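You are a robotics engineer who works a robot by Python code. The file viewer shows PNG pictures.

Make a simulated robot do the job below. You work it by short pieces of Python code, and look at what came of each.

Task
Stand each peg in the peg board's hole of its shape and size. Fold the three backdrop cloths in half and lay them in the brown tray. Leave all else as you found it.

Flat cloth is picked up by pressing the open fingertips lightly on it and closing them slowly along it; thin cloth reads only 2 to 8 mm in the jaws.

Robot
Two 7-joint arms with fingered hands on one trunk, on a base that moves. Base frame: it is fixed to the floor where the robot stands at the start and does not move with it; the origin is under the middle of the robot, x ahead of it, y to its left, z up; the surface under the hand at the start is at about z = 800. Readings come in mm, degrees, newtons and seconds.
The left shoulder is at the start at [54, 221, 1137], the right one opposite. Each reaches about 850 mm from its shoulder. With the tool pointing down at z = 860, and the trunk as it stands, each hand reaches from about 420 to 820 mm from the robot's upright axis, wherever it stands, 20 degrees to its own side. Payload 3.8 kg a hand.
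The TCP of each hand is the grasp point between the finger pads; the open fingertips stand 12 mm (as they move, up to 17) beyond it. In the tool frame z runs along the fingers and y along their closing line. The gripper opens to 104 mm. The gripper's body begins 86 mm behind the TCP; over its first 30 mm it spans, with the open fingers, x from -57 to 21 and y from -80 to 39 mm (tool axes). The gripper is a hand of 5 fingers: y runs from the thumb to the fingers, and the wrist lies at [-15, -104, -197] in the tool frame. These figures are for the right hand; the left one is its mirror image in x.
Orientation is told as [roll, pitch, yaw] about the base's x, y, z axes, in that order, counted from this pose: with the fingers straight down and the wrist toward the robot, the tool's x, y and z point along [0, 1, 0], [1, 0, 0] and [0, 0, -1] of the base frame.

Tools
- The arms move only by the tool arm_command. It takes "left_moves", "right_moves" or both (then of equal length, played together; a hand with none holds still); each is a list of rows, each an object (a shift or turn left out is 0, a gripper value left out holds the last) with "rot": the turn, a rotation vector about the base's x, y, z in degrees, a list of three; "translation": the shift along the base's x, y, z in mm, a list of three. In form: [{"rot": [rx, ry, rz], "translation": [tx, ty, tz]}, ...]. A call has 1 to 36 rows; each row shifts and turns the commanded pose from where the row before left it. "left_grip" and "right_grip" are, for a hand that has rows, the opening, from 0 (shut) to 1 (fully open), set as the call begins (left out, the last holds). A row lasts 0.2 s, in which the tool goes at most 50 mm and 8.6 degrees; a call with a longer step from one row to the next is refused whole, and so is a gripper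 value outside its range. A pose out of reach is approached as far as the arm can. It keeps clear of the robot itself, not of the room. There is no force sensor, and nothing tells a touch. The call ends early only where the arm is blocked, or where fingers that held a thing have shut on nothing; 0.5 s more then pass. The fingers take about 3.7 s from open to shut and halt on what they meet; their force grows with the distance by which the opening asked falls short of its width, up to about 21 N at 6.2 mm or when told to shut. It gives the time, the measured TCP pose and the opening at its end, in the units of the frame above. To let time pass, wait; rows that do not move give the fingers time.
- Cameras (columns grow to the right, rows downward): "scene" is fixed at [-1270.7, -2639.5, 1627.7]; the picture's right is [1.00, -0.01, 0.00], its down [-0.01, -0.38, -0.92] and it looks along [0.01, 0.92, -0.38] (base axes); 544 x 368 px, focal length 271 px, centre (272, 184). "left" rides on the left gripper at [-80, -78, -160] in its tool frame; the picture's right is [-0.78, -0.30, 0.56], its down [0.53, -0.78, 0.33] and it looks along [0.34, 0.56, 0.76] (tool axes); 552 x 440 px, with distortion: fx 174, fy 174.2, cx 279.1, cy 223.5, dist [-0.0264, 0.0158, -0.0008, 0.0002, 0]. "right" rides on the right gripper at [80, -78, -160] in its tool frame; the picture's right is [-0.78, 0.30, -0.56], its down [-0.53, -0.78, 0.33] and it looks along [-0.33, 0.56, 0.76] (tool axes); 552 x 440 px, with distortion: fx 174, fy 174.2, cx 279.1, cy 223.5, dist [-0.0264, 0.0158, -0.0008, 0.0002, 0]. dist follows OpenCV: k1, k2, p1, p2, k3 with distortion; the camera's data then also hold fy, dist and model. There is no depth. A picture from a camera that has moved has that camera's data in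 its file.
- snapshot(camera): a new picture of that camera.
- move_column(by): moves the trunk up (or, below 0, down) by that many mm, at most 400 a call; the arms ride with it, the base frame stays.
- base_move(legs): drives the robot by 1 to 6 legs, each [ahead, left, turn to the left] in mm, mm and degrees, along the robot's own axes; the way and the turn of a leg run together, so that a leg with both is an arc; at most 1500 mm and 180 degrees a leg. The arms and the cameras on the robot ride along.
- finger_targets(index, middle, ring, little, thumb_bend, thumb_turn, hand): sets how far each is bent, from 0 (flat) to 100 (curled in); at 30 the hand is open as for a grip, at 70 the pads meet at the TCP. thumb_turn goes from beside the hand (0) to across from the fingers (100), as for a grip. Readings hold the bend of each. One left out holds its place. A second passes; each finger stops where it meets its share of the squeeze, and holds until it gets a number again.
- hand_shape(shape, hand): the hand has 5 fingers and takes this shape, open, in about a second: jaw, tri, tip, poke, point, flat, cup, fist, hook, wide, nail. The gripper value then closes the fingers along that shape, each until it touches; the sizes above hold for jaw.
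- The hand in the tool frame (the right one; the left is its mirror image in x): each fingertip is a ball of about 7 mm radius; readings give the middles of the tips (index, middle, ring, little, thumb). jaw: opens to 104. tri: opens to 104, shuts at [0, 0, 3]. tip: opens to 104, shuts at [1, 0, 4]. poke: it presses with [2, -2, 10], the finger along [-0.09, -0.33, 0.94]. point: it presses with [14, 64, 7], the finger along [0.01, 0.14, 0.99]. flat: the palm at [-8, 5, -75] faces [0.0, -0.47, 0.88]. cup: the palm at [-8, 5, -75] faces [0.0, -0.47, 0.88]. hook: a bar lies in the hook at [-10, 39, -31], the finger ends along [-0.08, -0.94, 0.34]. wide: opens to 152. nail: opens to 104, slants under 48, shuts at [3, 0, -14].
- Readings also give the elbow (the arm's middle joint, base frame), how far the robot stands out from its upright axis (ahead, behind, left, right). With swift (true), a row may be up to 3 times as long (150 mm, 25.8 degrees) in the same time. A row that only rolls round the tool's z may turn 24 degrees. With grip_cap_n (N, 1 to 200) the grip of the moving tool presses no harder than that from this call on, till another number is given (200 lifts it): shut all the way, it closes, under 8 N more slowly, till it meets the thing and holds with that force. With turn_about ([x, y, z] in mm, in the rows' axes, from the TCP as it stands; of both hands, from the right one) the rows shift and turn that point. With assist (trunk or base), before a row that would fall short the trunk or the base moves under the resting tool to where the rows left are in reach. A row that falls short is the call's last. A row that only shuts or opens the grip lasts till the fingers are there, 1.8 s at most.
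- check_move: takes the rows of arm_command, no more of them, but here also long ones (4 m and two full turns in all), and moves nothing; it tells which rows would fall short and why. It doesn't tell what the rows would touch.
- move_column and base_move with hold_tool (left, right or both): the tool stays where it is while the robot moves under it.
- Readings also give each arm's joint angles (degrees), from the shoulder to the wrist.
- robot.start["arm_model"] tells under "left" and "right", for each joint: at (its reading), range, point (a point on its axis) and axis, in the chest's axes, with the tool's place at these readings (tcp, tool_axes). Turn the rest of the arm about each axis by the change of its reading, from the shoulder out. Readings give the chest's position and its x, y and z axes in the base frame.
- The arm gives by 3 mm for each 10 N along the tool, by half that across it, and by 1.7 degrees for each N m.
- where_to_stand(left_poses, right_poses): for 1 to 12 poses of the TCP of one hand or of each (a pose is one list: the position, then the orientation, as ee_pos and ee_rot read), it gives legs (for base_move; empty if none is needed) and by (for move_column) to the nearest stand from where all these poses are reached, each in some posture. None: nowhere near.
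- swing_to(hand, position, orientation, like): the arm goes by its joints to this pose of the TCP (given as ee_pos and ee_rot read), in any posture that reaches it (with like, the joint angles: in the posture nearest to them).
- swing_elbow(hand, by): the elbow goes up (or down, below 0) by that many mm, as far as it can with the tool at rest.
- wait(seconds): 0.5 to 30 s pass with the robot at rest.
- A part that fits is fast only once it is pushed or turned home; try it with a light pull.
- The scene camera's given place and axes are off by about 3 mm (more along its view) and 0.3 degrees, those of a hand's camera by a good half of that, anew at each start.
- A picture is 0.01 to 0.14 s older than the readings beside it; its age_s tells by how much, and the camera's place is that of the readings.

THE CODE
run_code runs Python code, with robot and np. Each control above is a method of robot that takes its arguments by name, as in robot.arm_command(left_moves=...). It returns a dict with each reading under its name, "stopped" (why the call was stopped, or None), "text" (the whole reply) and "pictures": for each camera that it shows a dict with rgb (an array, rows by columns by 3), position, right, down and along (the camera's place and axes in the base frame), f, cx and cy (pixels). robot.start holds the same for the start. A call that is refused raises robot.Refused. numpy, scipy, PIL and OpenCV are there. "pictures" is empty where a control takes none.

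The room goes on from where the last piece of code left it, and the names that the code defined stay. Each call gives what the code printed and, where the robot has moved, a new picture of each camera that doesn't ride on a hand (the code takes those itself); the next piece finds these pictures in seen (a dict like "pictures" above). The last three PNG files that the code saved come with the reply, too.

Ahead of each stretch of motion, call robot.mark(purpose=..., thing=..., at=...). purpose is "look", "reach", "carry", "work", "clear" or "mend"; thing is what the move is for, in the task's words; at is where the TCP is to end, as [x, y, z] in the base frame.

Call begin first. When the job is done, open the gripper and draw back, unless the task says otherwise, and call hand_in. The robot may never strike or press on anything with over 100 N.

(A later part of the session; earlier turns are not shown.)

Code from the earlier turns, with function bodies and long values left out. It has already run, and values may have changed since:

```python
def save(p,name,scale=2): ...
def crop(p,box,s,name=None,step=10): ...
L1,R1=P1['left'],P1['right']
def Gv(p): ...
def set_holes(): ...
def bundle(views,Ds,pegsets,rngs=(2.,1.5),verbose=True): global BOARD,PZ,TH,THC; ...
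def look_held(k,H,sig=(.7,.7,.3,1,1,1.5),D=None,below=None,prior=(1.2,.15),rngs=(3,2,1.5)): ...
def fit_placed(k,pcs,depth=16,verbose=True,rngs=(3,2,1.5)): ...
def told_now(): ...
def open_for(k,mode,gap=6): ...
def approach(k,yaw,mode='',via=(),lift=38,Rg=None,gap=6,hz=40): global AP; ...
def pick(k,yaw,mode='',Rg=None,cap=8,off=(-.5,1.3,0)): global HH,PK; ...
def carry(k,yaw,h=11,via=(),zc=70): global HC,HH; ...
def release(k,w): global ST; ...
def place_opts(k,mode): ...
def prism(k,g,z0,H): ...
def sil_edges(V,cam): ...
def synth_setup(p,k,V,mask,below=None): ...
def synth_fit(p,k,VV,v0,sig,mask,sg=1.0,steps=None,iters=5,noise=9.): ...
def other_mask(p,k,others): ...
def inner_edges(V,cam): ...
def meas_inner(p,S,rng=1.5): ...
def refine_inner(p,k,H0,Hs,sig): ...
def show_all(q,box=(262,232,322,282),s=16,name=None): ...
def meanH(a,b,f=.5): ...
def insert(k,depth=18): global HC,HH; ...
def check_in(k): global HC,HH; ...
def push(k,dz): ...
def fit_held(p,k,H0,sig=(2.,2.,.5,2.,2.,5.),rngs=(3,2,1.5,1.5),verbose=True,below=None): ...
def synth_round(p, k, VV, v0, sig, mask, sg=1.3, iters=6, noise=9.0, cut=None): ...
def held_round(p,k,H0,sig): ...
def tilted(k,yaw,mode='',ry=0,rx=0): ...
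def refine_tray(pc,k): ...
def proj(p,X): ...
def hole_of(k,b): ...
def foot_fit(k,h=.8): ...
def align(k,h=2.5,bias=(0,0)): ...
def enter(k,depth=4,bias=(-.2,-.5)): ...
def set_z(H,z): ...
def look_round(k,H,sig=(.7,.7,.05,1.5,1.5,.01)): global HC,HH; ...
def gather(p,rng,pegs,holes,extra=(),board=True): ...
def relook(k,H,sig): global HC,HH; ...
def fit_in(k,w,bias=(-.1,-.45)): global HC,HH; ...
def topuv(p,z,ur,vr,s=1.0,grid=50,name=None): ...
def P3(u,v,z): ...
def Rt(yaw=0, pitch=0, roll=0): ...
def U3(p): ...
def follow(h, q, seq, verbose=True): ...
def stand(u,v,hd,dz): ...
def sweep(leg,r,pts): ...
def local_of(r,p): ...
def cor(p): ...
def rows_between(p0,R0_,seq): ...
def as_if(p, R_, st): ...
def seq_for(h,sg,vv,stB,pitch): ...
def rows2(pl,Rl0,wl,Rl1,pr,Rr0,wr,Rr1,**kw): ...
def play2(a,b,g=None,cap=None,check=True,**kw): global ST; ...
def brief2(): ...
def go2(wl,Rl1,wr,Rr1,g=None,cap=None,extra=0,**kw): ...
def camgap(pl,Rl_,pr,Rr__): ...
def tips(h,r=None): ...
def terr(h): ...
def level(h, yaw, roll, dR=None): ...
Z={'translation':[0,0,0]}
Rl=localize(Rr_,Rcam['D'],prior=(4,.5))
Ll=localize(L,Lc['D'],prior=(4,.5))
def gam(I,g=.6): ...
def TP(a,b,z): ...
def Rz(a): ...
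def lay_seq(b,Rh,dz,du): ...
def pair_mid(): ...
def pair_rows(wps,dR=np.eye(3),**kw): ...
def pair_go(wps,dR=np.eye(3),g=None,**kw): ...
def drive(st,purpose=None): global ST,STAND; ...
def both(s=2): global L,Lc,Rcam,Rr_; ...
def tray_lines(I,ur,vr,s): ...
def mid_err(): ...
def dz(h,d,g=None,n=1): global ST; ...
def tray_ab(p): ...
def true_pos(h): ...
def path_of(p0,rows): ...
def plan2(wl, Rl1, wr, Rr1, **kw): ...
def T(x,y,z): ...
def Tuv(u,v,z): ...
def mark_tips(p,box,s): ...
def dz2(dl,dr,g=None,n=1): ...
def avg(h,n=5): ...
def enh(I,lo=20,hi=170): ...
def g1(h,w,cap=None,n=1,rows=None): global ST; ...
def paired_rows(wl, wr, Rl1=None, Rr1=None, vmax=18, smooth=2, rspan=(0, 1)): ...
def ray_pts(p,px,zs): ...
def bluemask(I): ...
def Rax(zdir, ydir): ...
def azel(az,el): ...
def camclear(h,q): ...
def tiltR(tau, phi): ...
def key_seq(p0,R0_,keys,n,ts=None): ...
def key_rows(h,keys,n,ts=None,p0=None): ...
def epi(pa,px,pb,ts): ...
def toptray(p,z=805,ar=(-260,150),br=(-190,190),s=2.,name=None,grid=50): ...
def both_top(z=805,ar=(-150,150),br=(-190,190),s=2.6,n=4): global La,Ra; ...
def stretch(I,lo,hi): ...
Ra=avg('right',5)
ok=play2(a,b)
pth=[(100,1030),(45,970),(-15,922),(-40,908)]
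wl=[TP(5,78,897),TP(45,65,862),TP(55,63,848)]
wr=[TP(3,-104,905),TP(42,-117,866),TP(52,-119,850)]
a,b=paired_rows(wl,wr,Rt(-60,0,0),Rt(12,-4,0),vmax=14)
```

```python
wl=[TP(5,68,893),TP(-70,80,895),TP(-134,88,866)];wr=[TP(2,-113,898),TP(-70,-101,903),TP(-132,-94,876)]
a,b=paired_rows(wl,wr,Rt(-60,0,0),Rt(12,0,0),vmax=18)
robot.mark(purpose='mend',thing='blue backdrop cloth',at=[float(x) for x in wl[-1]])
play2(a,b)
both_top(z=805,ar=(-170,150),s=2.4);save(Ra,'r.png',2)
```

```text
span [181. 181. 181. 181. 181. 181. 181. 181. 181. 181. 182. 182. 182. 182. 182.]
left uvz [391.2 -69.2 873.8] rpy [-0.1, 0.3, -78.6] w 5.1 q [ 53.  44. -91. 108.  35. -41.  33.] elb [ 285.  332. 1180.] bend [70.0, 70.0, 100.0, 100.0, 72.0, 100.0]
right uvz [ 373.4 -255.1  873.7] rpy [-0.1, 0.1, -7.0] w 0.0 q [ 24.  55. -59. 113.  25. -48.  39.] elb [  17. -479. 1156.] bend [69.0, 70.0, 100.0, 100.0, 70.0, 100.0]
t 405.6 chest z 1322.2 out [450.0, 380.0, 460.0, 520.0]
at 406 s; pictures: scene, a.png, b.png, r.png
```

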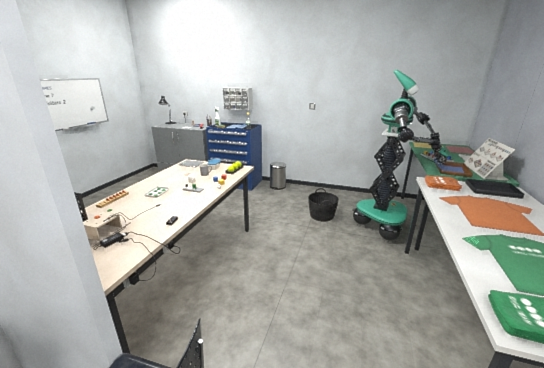

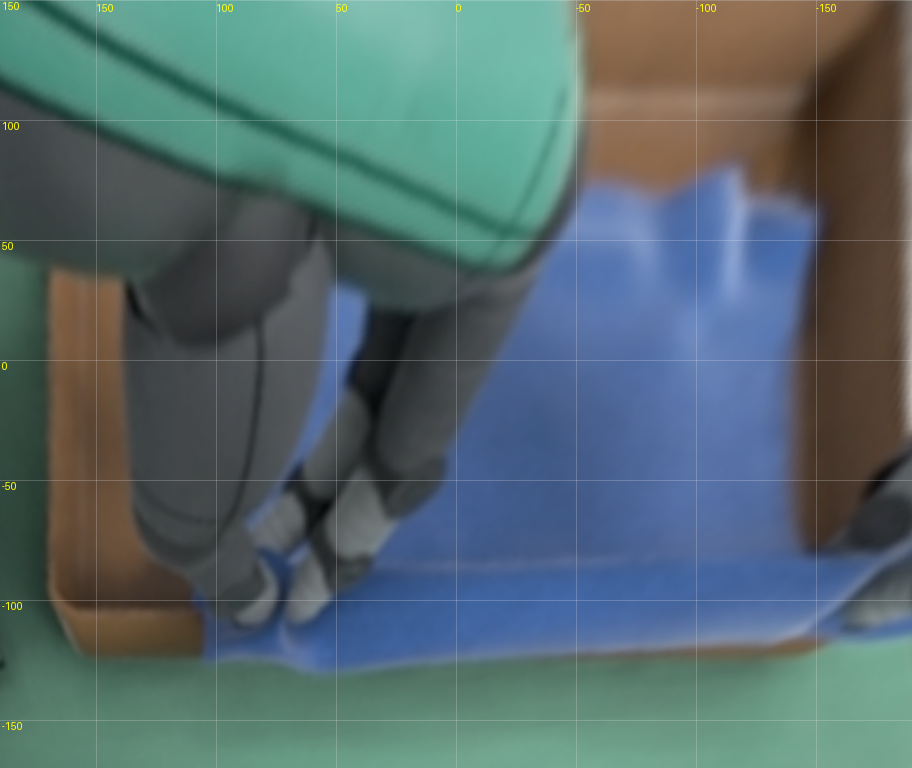

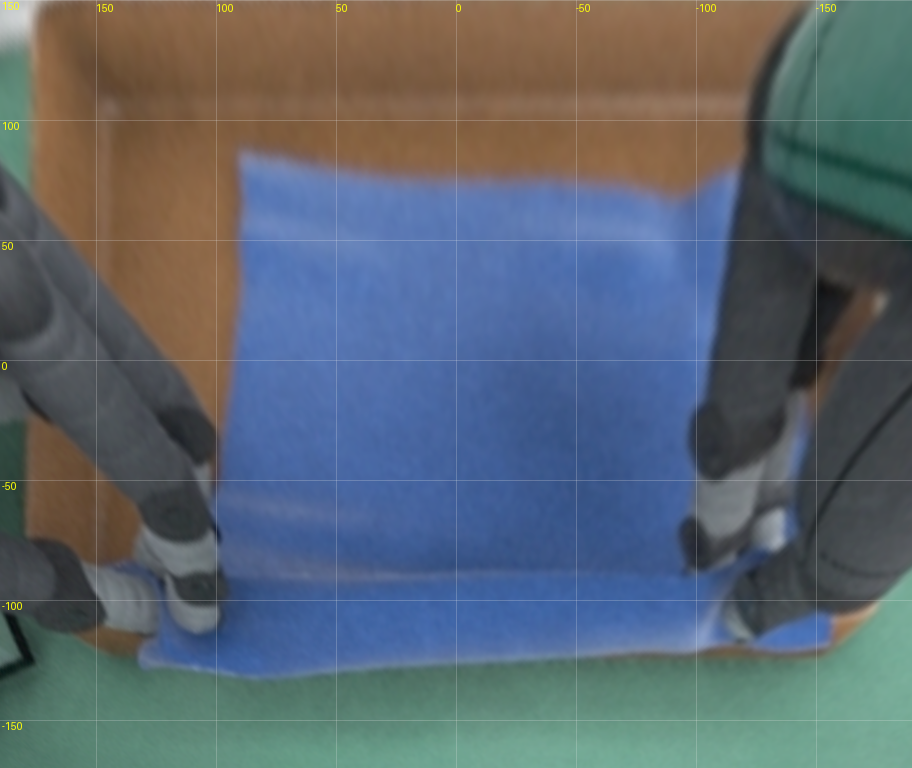

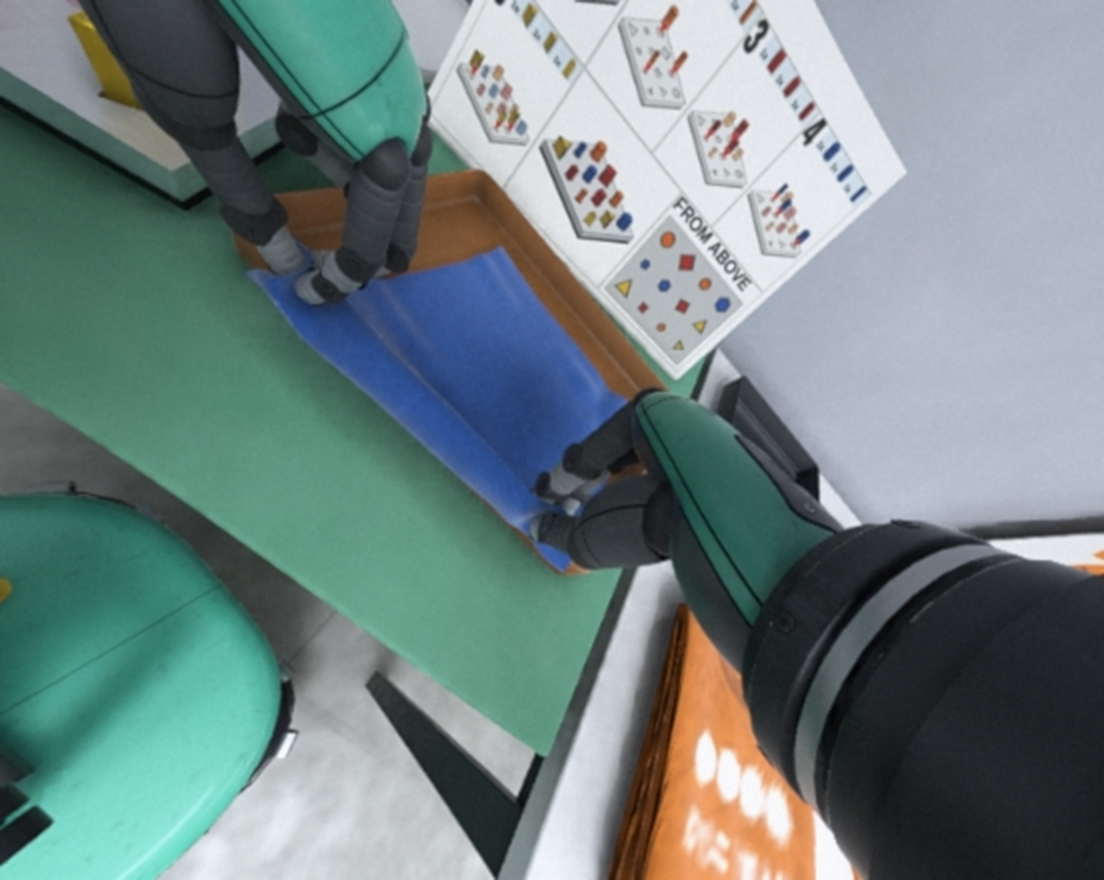

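```python
wl=[TP(-95,84,860),TP(-40,76,850),TP(10,69,842),TP(32,67,838)];wr=[TP(-100,-98,866),TP(-48,-106,854),TP(2,-113,844),TP(24,-115,840)]
a,b=paired_rows(wl,wr,Rt(-60,0,0),Rt(12,-4,0),vmax=16)
robot.mark(purpose='work',thing='blue backdrop cloth',at=[float(x) for x in wl[-1]])
play2(a,b)
both_top(z=810,ar=(-130,150),s=2.6);save(Ra,'r.png',2)
```

```text
span [183. 183. 183. 182. 182. 182. 182. 182. 182. 182. 182. 182. 182. 182.]
left uvz [ 555.5 -101.5  842.7] rpy [0.0, 0.1, -78.9] w 5.1 q [ 61.  22. -92.  61.  77. -30.  -9.] elb [ 325.  224. 1182.] bend [70.0, 70.0, 100.0, 100.0, 72.0, 100.0]
right uvz [ 528.3 -285.5  837.5] rpy [0.2, 4.0, -6.4] w 0.0 q [ 44.  30. -61.  68.  48. -44.  10.] elb [ 139. -403. 1137.] bend [69.0, 70.0, 100.0, 100.0, 70.0, 100.0]
t 408.7 chest z 1321.6 out [620.0, 380.0, 370.0, 420.0]
at 409 s; pictures: scene, a.png, b.png, r.png
```

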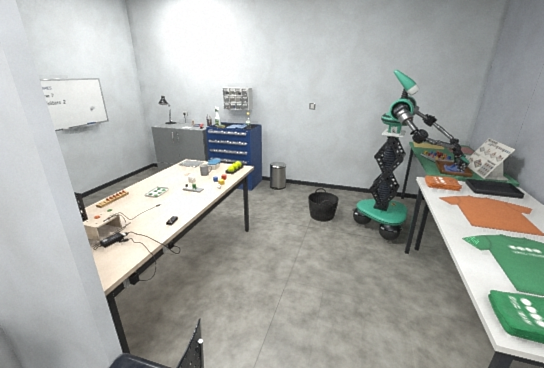

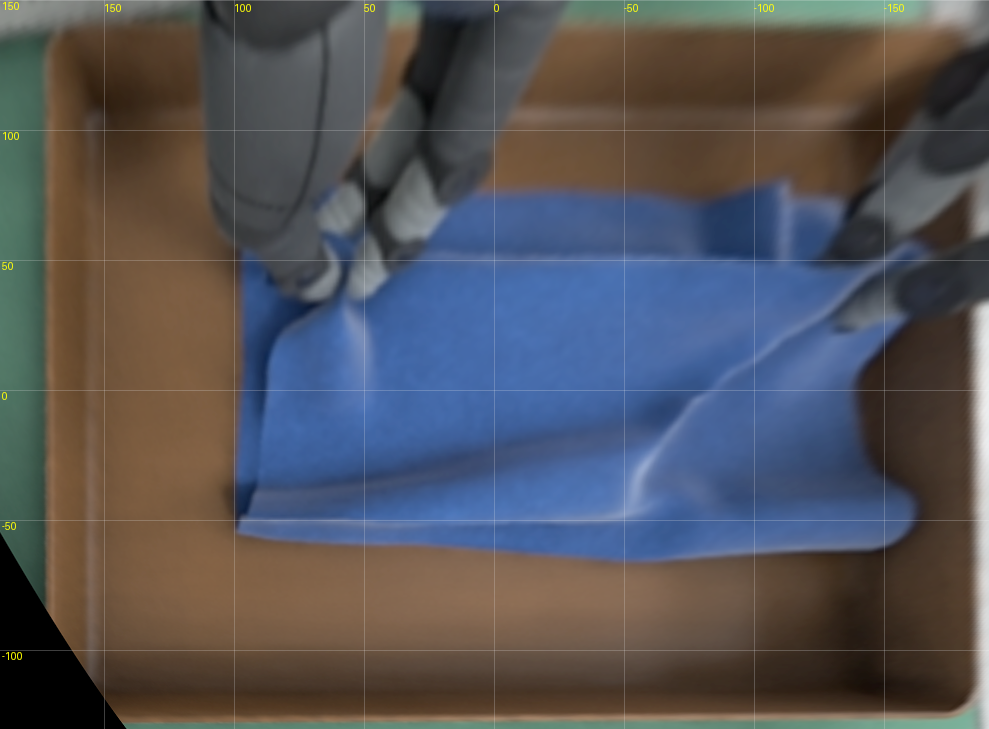

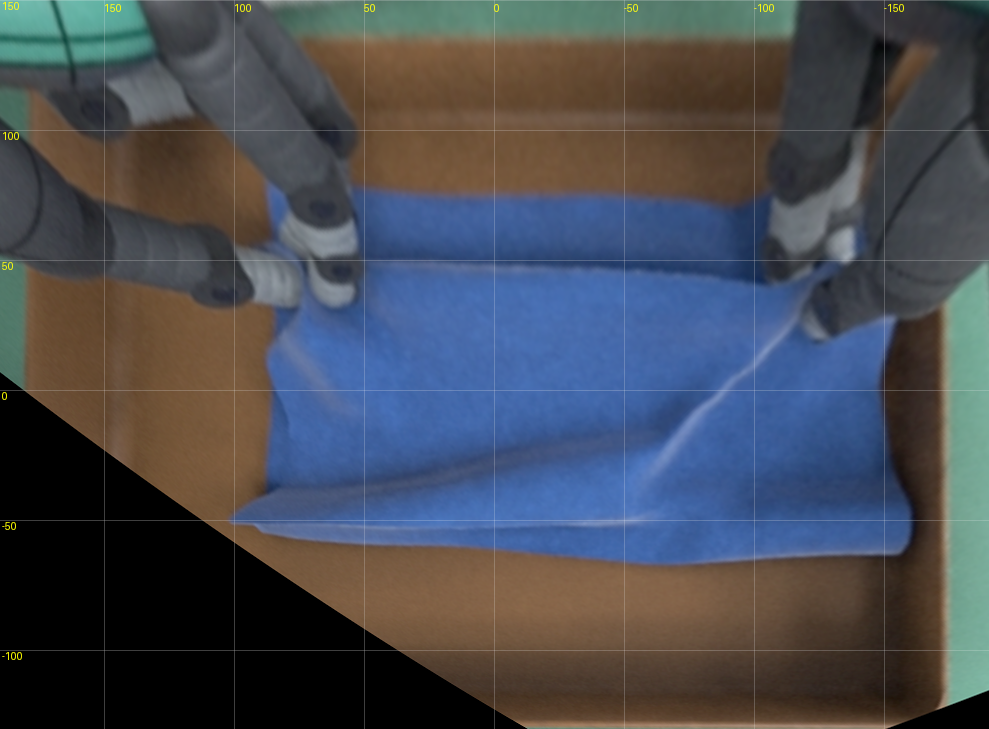

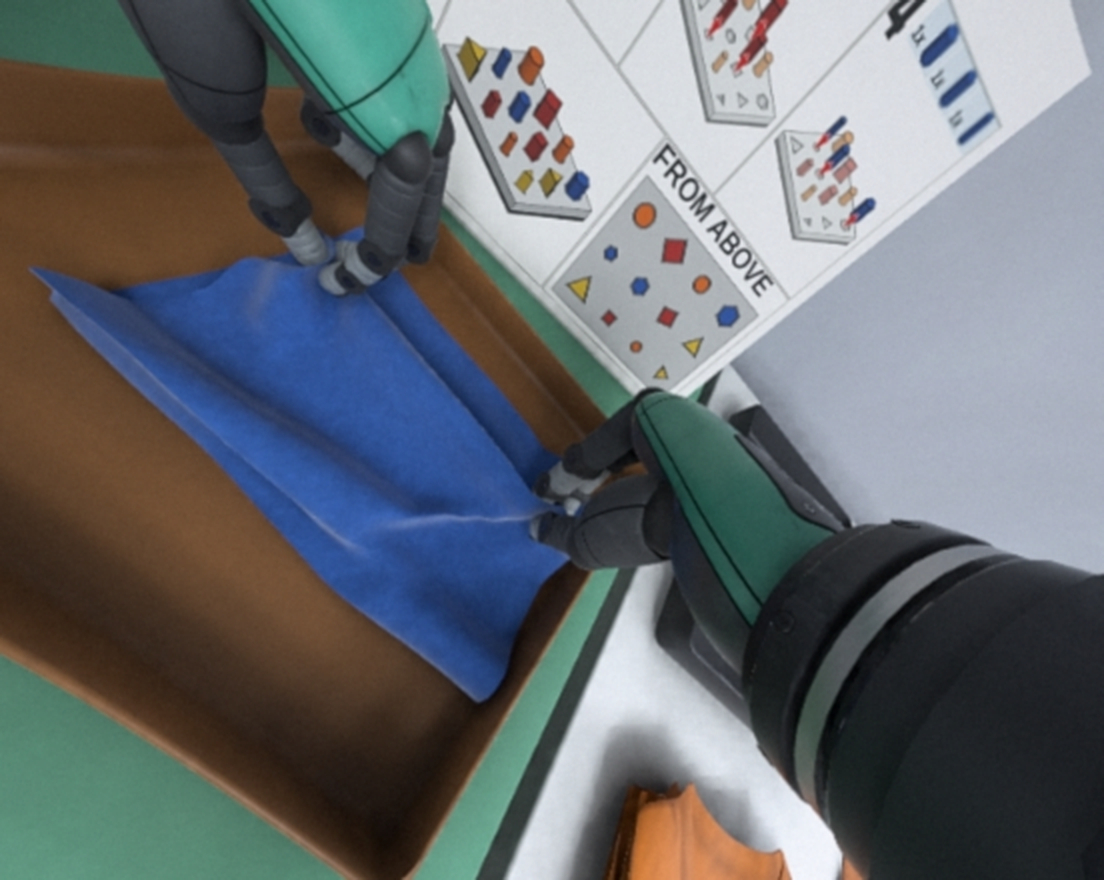

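```python
wl=[TP(55,67,833),TP(68,67,825)];wr=[TP(47,-115,835),TP(60,-115,826)]
a,b=paired_rows(wl,wr,Rt(-60,0,0),Rt(12,-8,0),vmax=10)
robot.mark(purpose='work',thing='blue backdrop cloth',at=[float(x) for x in wl[-1]])
play2(a,b)
both_top(z=810,ar=(-130,150),s=2.6);save(Ra,'r.png',2)
```

```text
span [181. 182. 182. 182. 182. 182.]
left uvz [ 591.6 -103.5  832. ] rpy [0.2, -0.4, -78.9] w 5.1 q [ 59.  14. -85.  44.  88. -31. -28.] elb [ 320.  183. 1171.] bend [70.0, 70.0, 100.0, 100.0, 72.0, 100.0]
right uvz [ 563.7 -289.2  823.5] rpy [-0.1, 8.1, -6.9] w 0.0 q [ 50.  19. -61.  46.  54. -44.  -1.] elb [ 185. -353. 1148.] bend [69.0, 70.0, 100.0, 100.0, 70.0, 100.0]
t 410.1 chest z 1321.7 out [660.0, 380.0, 330.0, 360.0]
at 410 s; pictures: scene, a.png, b.png, r.png
```

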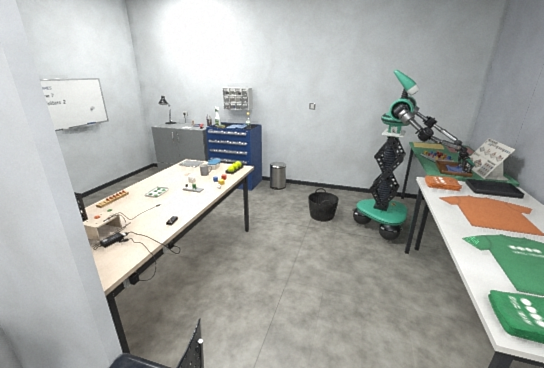

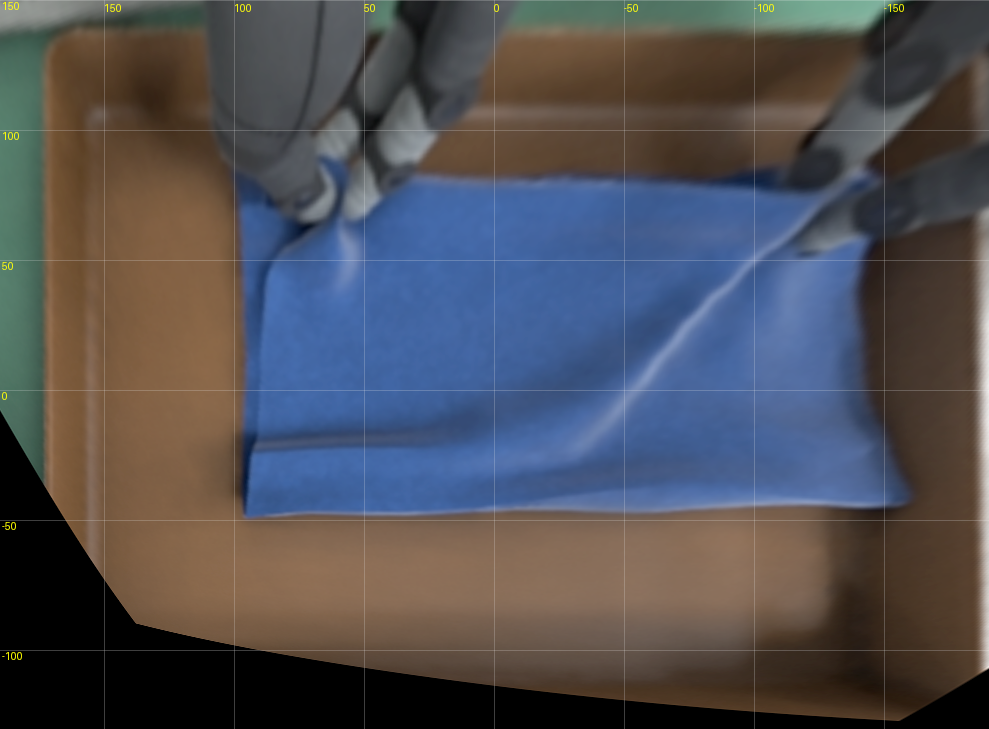

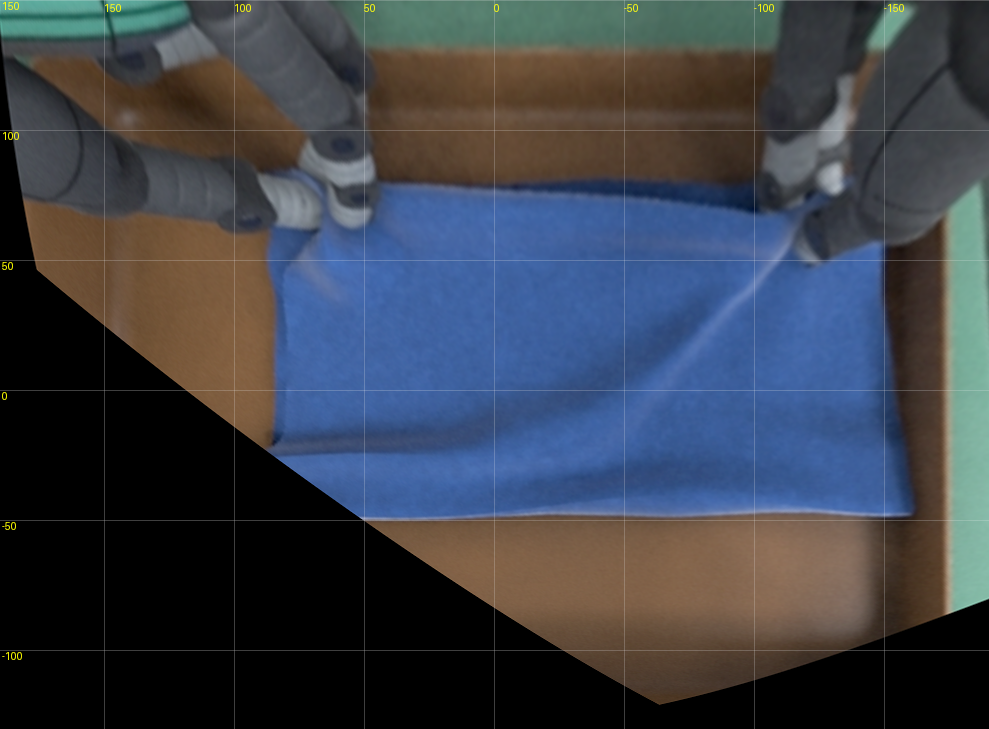

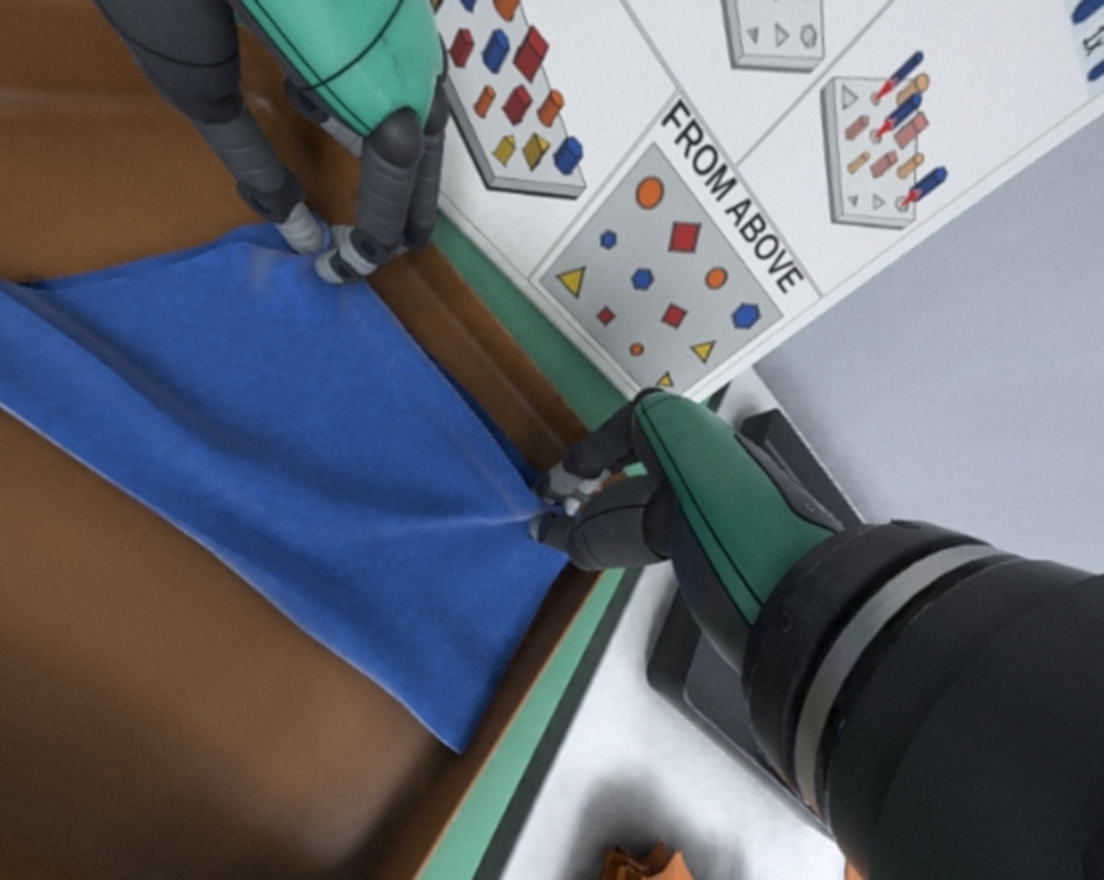

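```python
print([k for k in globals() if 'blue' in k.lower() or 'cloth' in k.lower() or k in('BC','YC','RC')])
La=avg('left',8);Ra=avg('right',8)
c=proj(La,TP(-30,92,810));print(c);gam(crop(La,(int(c[0])-60,int(c[1])-45,int(c[0])+40,int(c[1])+30),10),.7).save('a.png')
c=proj(La,TP(-30,-150,815));print(c);gam(crop(La,(int(c[0])-50,int(c[1])-25,int(c[0])+30,int(c[1])+45),12),.7).save('b.png')
gam(crop(Ra,(0,100,130,240),7),.7).save('c.png')
```

```text
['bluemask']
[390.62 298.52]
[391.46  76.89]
at 410 s; pictures: a.png, b.png, c.png
```

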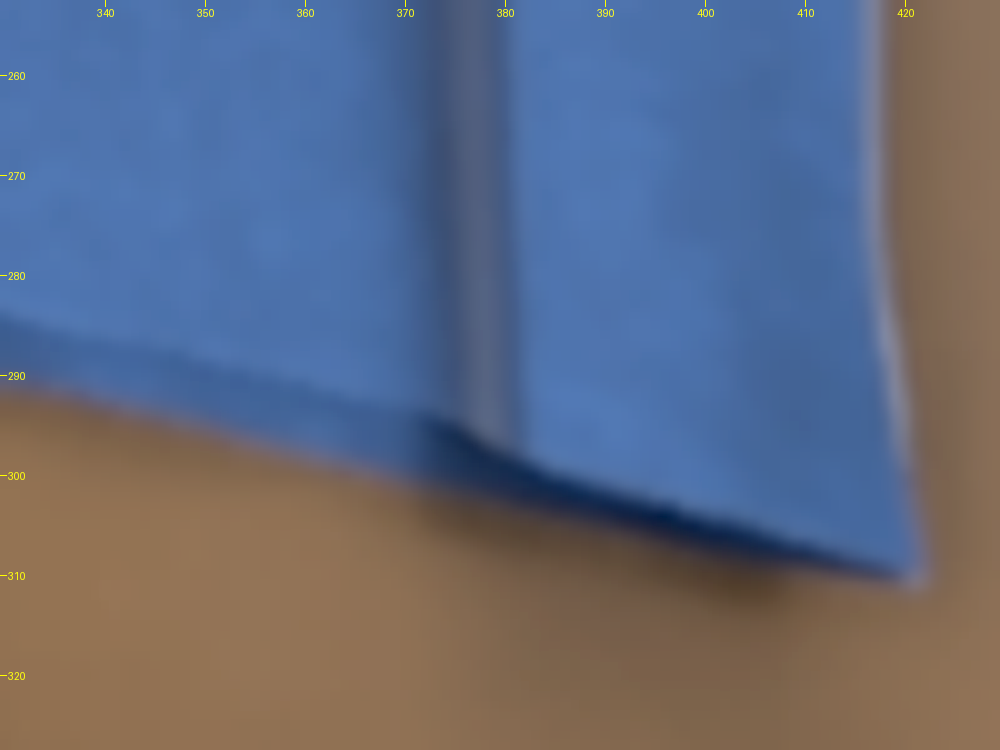

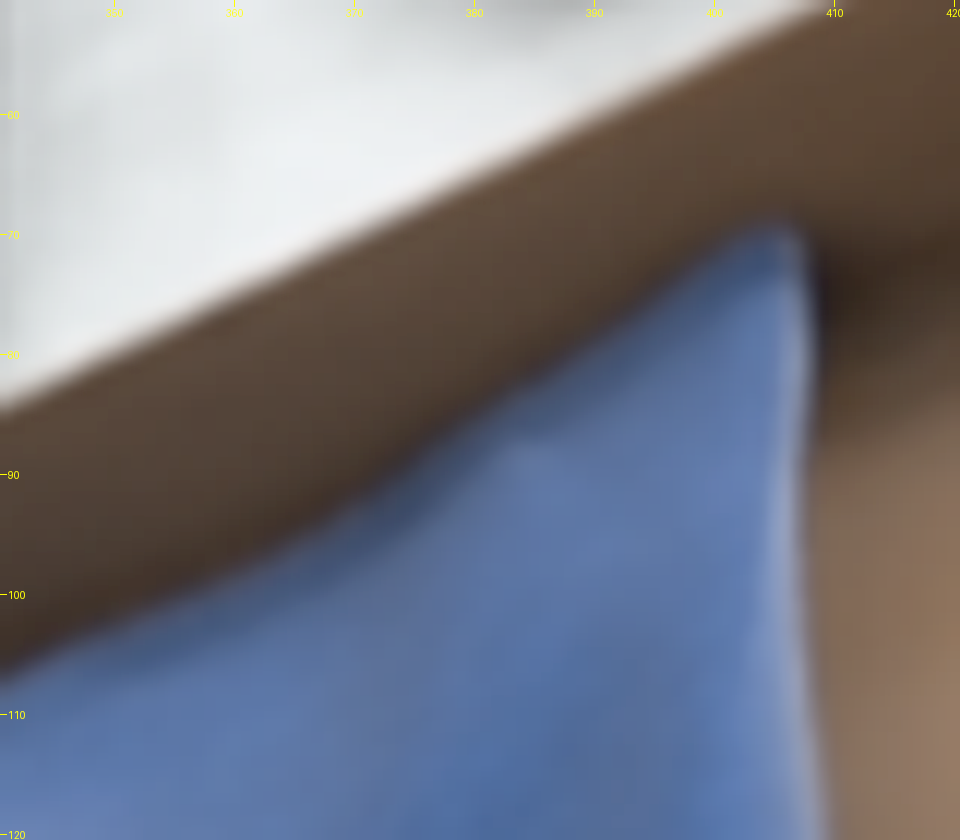

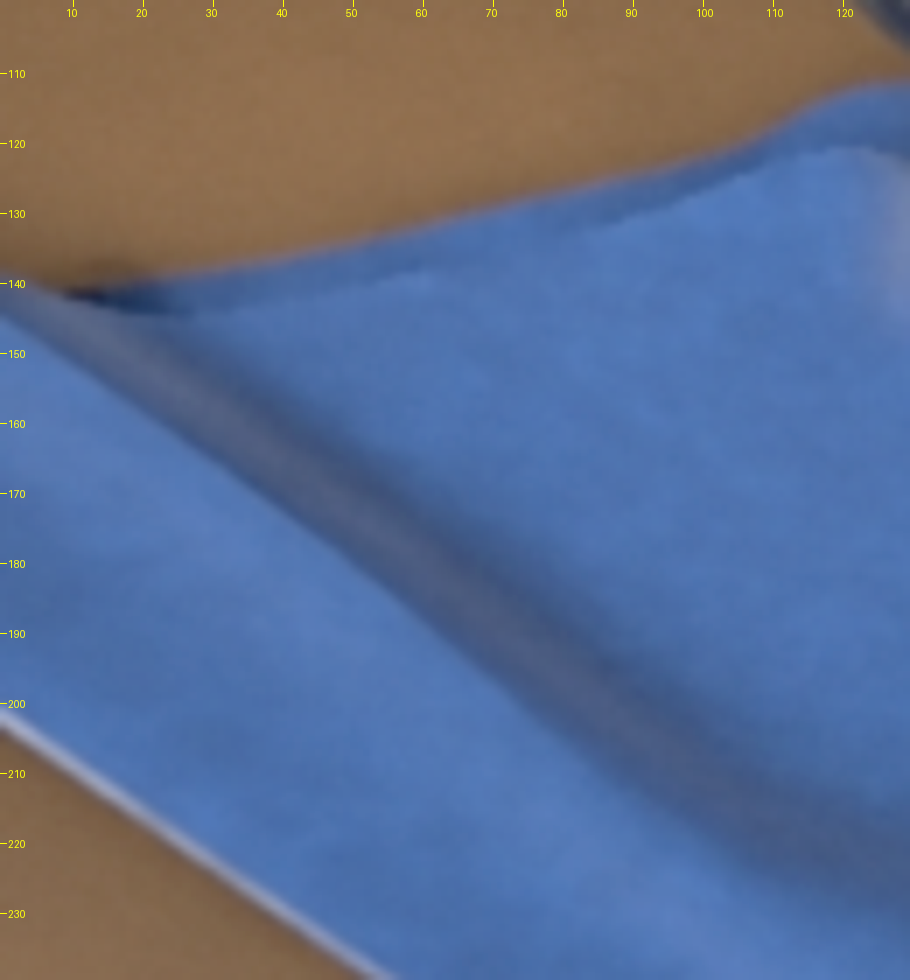

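```python
robot.mark(purpose='clear',thing='blue backdrop cloth',at=[float(x) for x in TP(20,67,885)])
play2([Tuv(-3,0,0),Z,Z],[Tuv(-2,0,0),Z,Z],g=(30,26),check=False)
wl=[TP(64,67,868),TP(10,62,890)];wr=[TP(58,-115,868),TP(10,-105,890)]
a,b=paired_rows(wl,wr,Rt(-30,2,0),Rt(22,2,0),vmax=18,rspan=(.3,1))
print(camgap(wl[-1],Rt(-30,2,0),wr[-1],Rt(22,2,0)))
play2(a,b)
both_top(z=810,ar=(-130,150),s=2.6);save(Ra,'r.png',2)
```

```text
left uvz [ 588.6 -103.4  832.7] rpy [0.3, -0.5, -78.8] w 29.2 q [ 59.  15. -86.  46.  87. -31. -26.] elb [ 321.  187. 1172.] bend [58.0, 58.0, 95.0, 96.0, 59.0, 100.0]
right uvz [ 561.8 -289.8  823.2] rpy [-0.1, 8.1, -6.8] w 26.9 q [ 50.  19. -61.  46.  54. -44.  -1.] elb [ 184. -356. 1147.] bend [60.0, 60.0, 95.0, 96.0, 60.0, 100.0]
t 411.7 chest z 1321.7 out [660.0, 380.0, 340.0, 370.0] 
span [183. 183. 183. 182. 179. 175. 171. 168. 167.]
96.43359553521427
left uvz [ 532.7 -104.8  897.7] rpy [-0.2, -2.0, -48.6] w 29.2 q [ 63.  28. -92.  85.  32. -48.  61.] elb [ 326.  254. 1196.] bend [58.0, 58.0, 95.0, 96.0, 59.0, 100.0]
right uvz [ 514.  -275.1  888.2] rpy [-0.3, -1.9, 3.4] w 26.9 q [ 43.  39. -61.  82.  54. -42.   3.] elb [ 113. -438. 1152.] bend [60.0, 60.0, 95.0, 96.0, 60.0, 100.0]
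t 413.9 chest z 1322.6 out [600.0, 380.0, 400.0, 460.0]
at 414 s; pictures: scene, a.png, b.png, r.png
```

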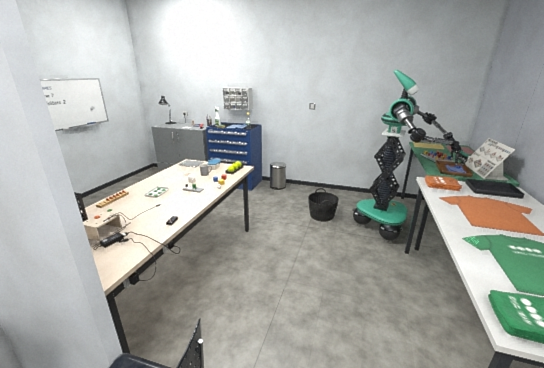

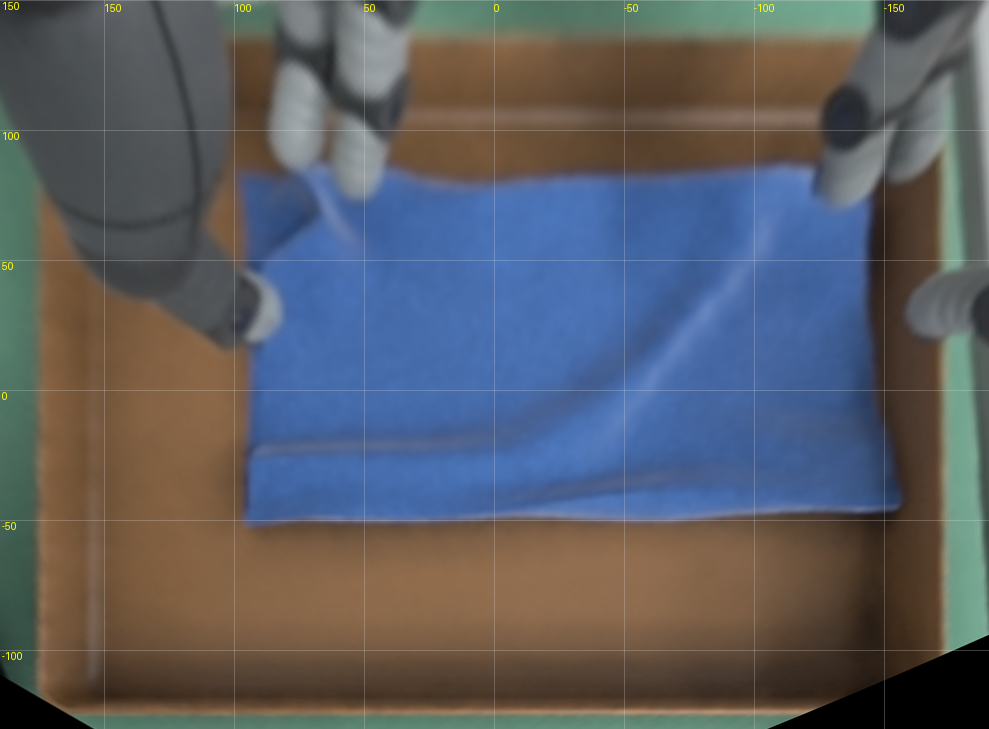

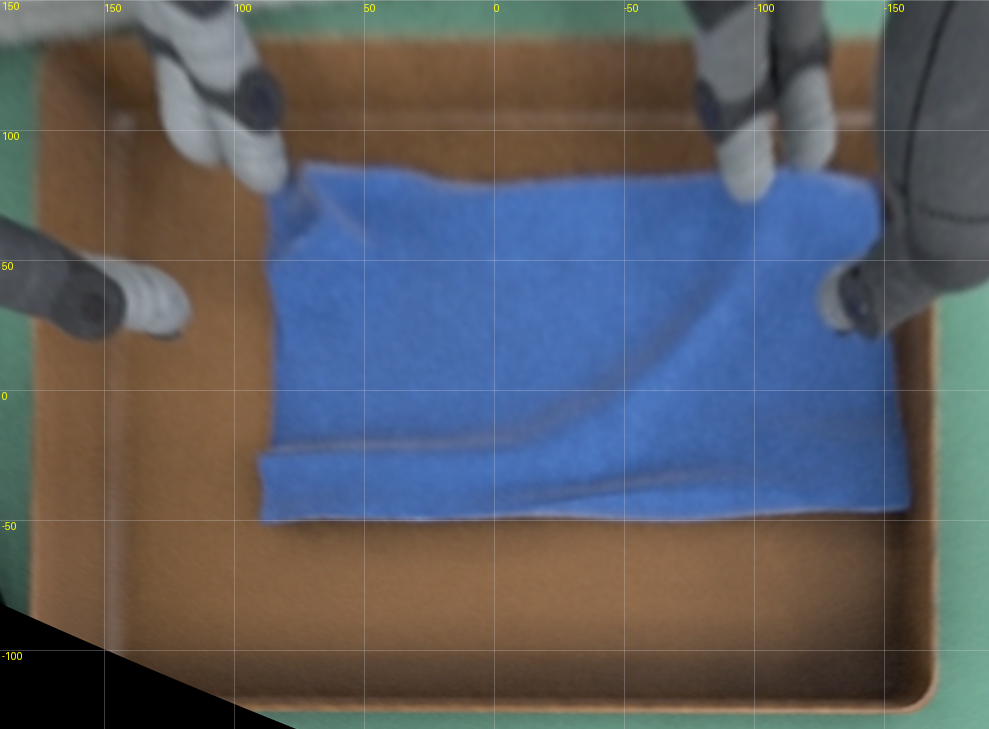

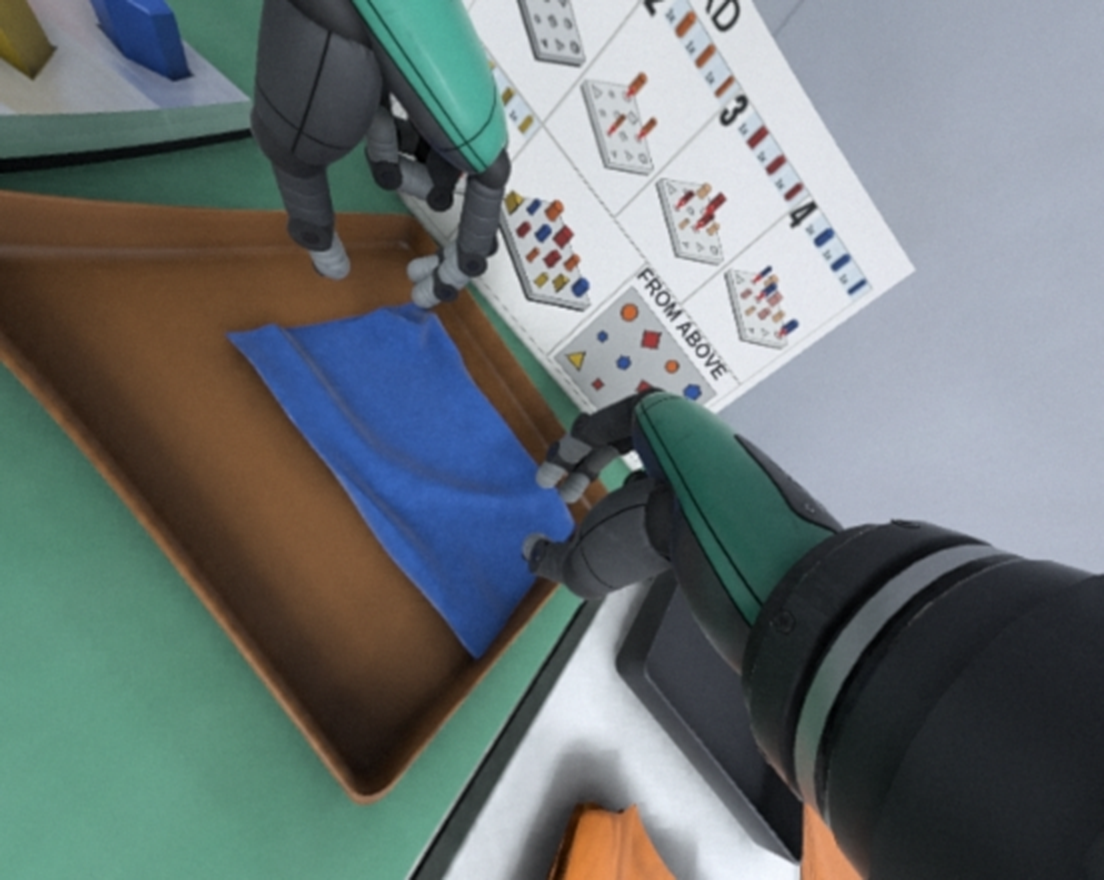

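```python
names=[]
for k,v in list(globals().items()):
    if isinstance(v,dict) and 'rgb' in v and 'position' in v:
        m=bluemask(v['rgb']);names.append((k,U3(v['position']).round().tolist(),int(m.sum())))
for n_ in names:print(n_)
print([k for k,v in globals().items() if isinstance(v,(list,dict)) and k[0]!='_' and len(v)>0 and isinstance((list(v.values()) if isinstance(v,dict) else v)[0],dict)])
```

```text
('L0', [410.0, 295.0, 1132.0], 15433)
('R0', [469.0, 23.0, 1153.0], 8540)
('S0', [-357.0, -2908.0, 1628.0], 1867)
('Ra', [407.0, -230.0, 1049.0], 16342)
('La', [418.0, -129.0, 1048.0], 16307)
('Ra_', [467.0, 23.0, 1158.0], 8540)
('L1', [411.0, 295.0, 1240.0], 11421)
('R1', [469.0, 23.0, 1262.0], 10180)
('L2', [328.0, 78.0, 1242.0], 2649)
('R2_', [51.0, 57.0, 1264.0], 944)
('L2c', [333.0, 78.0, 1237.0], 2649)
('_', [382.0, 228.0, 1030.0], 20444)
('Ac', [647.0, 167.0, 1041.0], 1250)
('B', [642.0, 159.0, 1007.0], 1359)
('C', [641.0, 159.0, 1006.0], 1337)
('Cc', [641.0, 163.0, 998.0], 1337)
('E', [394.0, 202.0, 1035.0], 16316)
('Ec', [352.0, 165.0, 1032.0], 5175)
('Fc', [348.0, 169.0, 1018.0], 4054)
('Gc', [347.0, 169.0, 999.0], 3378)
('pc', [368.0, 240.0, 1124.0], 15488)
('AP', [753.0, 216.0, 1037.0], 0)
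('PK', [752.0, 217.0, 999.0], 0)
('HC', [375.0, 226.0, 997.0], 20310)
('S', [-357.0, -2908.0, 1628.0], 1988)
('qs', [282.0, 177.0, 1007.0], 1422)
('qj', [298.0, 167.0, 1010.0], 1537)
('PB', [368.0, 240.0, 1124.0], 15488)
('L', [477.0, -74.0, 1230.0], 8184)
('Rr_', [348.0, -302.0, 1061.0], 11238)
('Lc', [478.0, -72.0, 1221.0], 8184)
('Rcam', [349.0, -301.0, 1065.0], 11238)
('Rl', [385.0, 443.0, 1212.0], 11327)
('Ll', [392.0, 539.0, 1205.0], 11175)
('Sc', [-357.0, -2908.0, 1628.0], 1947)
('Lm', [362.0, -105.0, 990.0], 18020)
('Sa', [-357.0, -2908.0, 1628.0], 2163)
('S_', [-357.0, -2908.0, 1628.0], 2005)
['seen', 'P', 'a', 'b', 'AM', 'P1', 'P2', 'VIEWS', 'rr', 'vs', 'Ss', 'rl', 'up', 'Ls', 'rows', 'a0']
at 414 s; pictures: none, as the robot has not moved
```

```python
for nm,p,f in[('L1',cor(L1),'a.png'),('Ll',Ll,'b.png'),('Rl',Rl,'c.png')]:
    topuv(p,801,(270,960),(320,960),1.5,name=f)
```

```text
at 414 s; pictures: a.png, b.png, c.png
```

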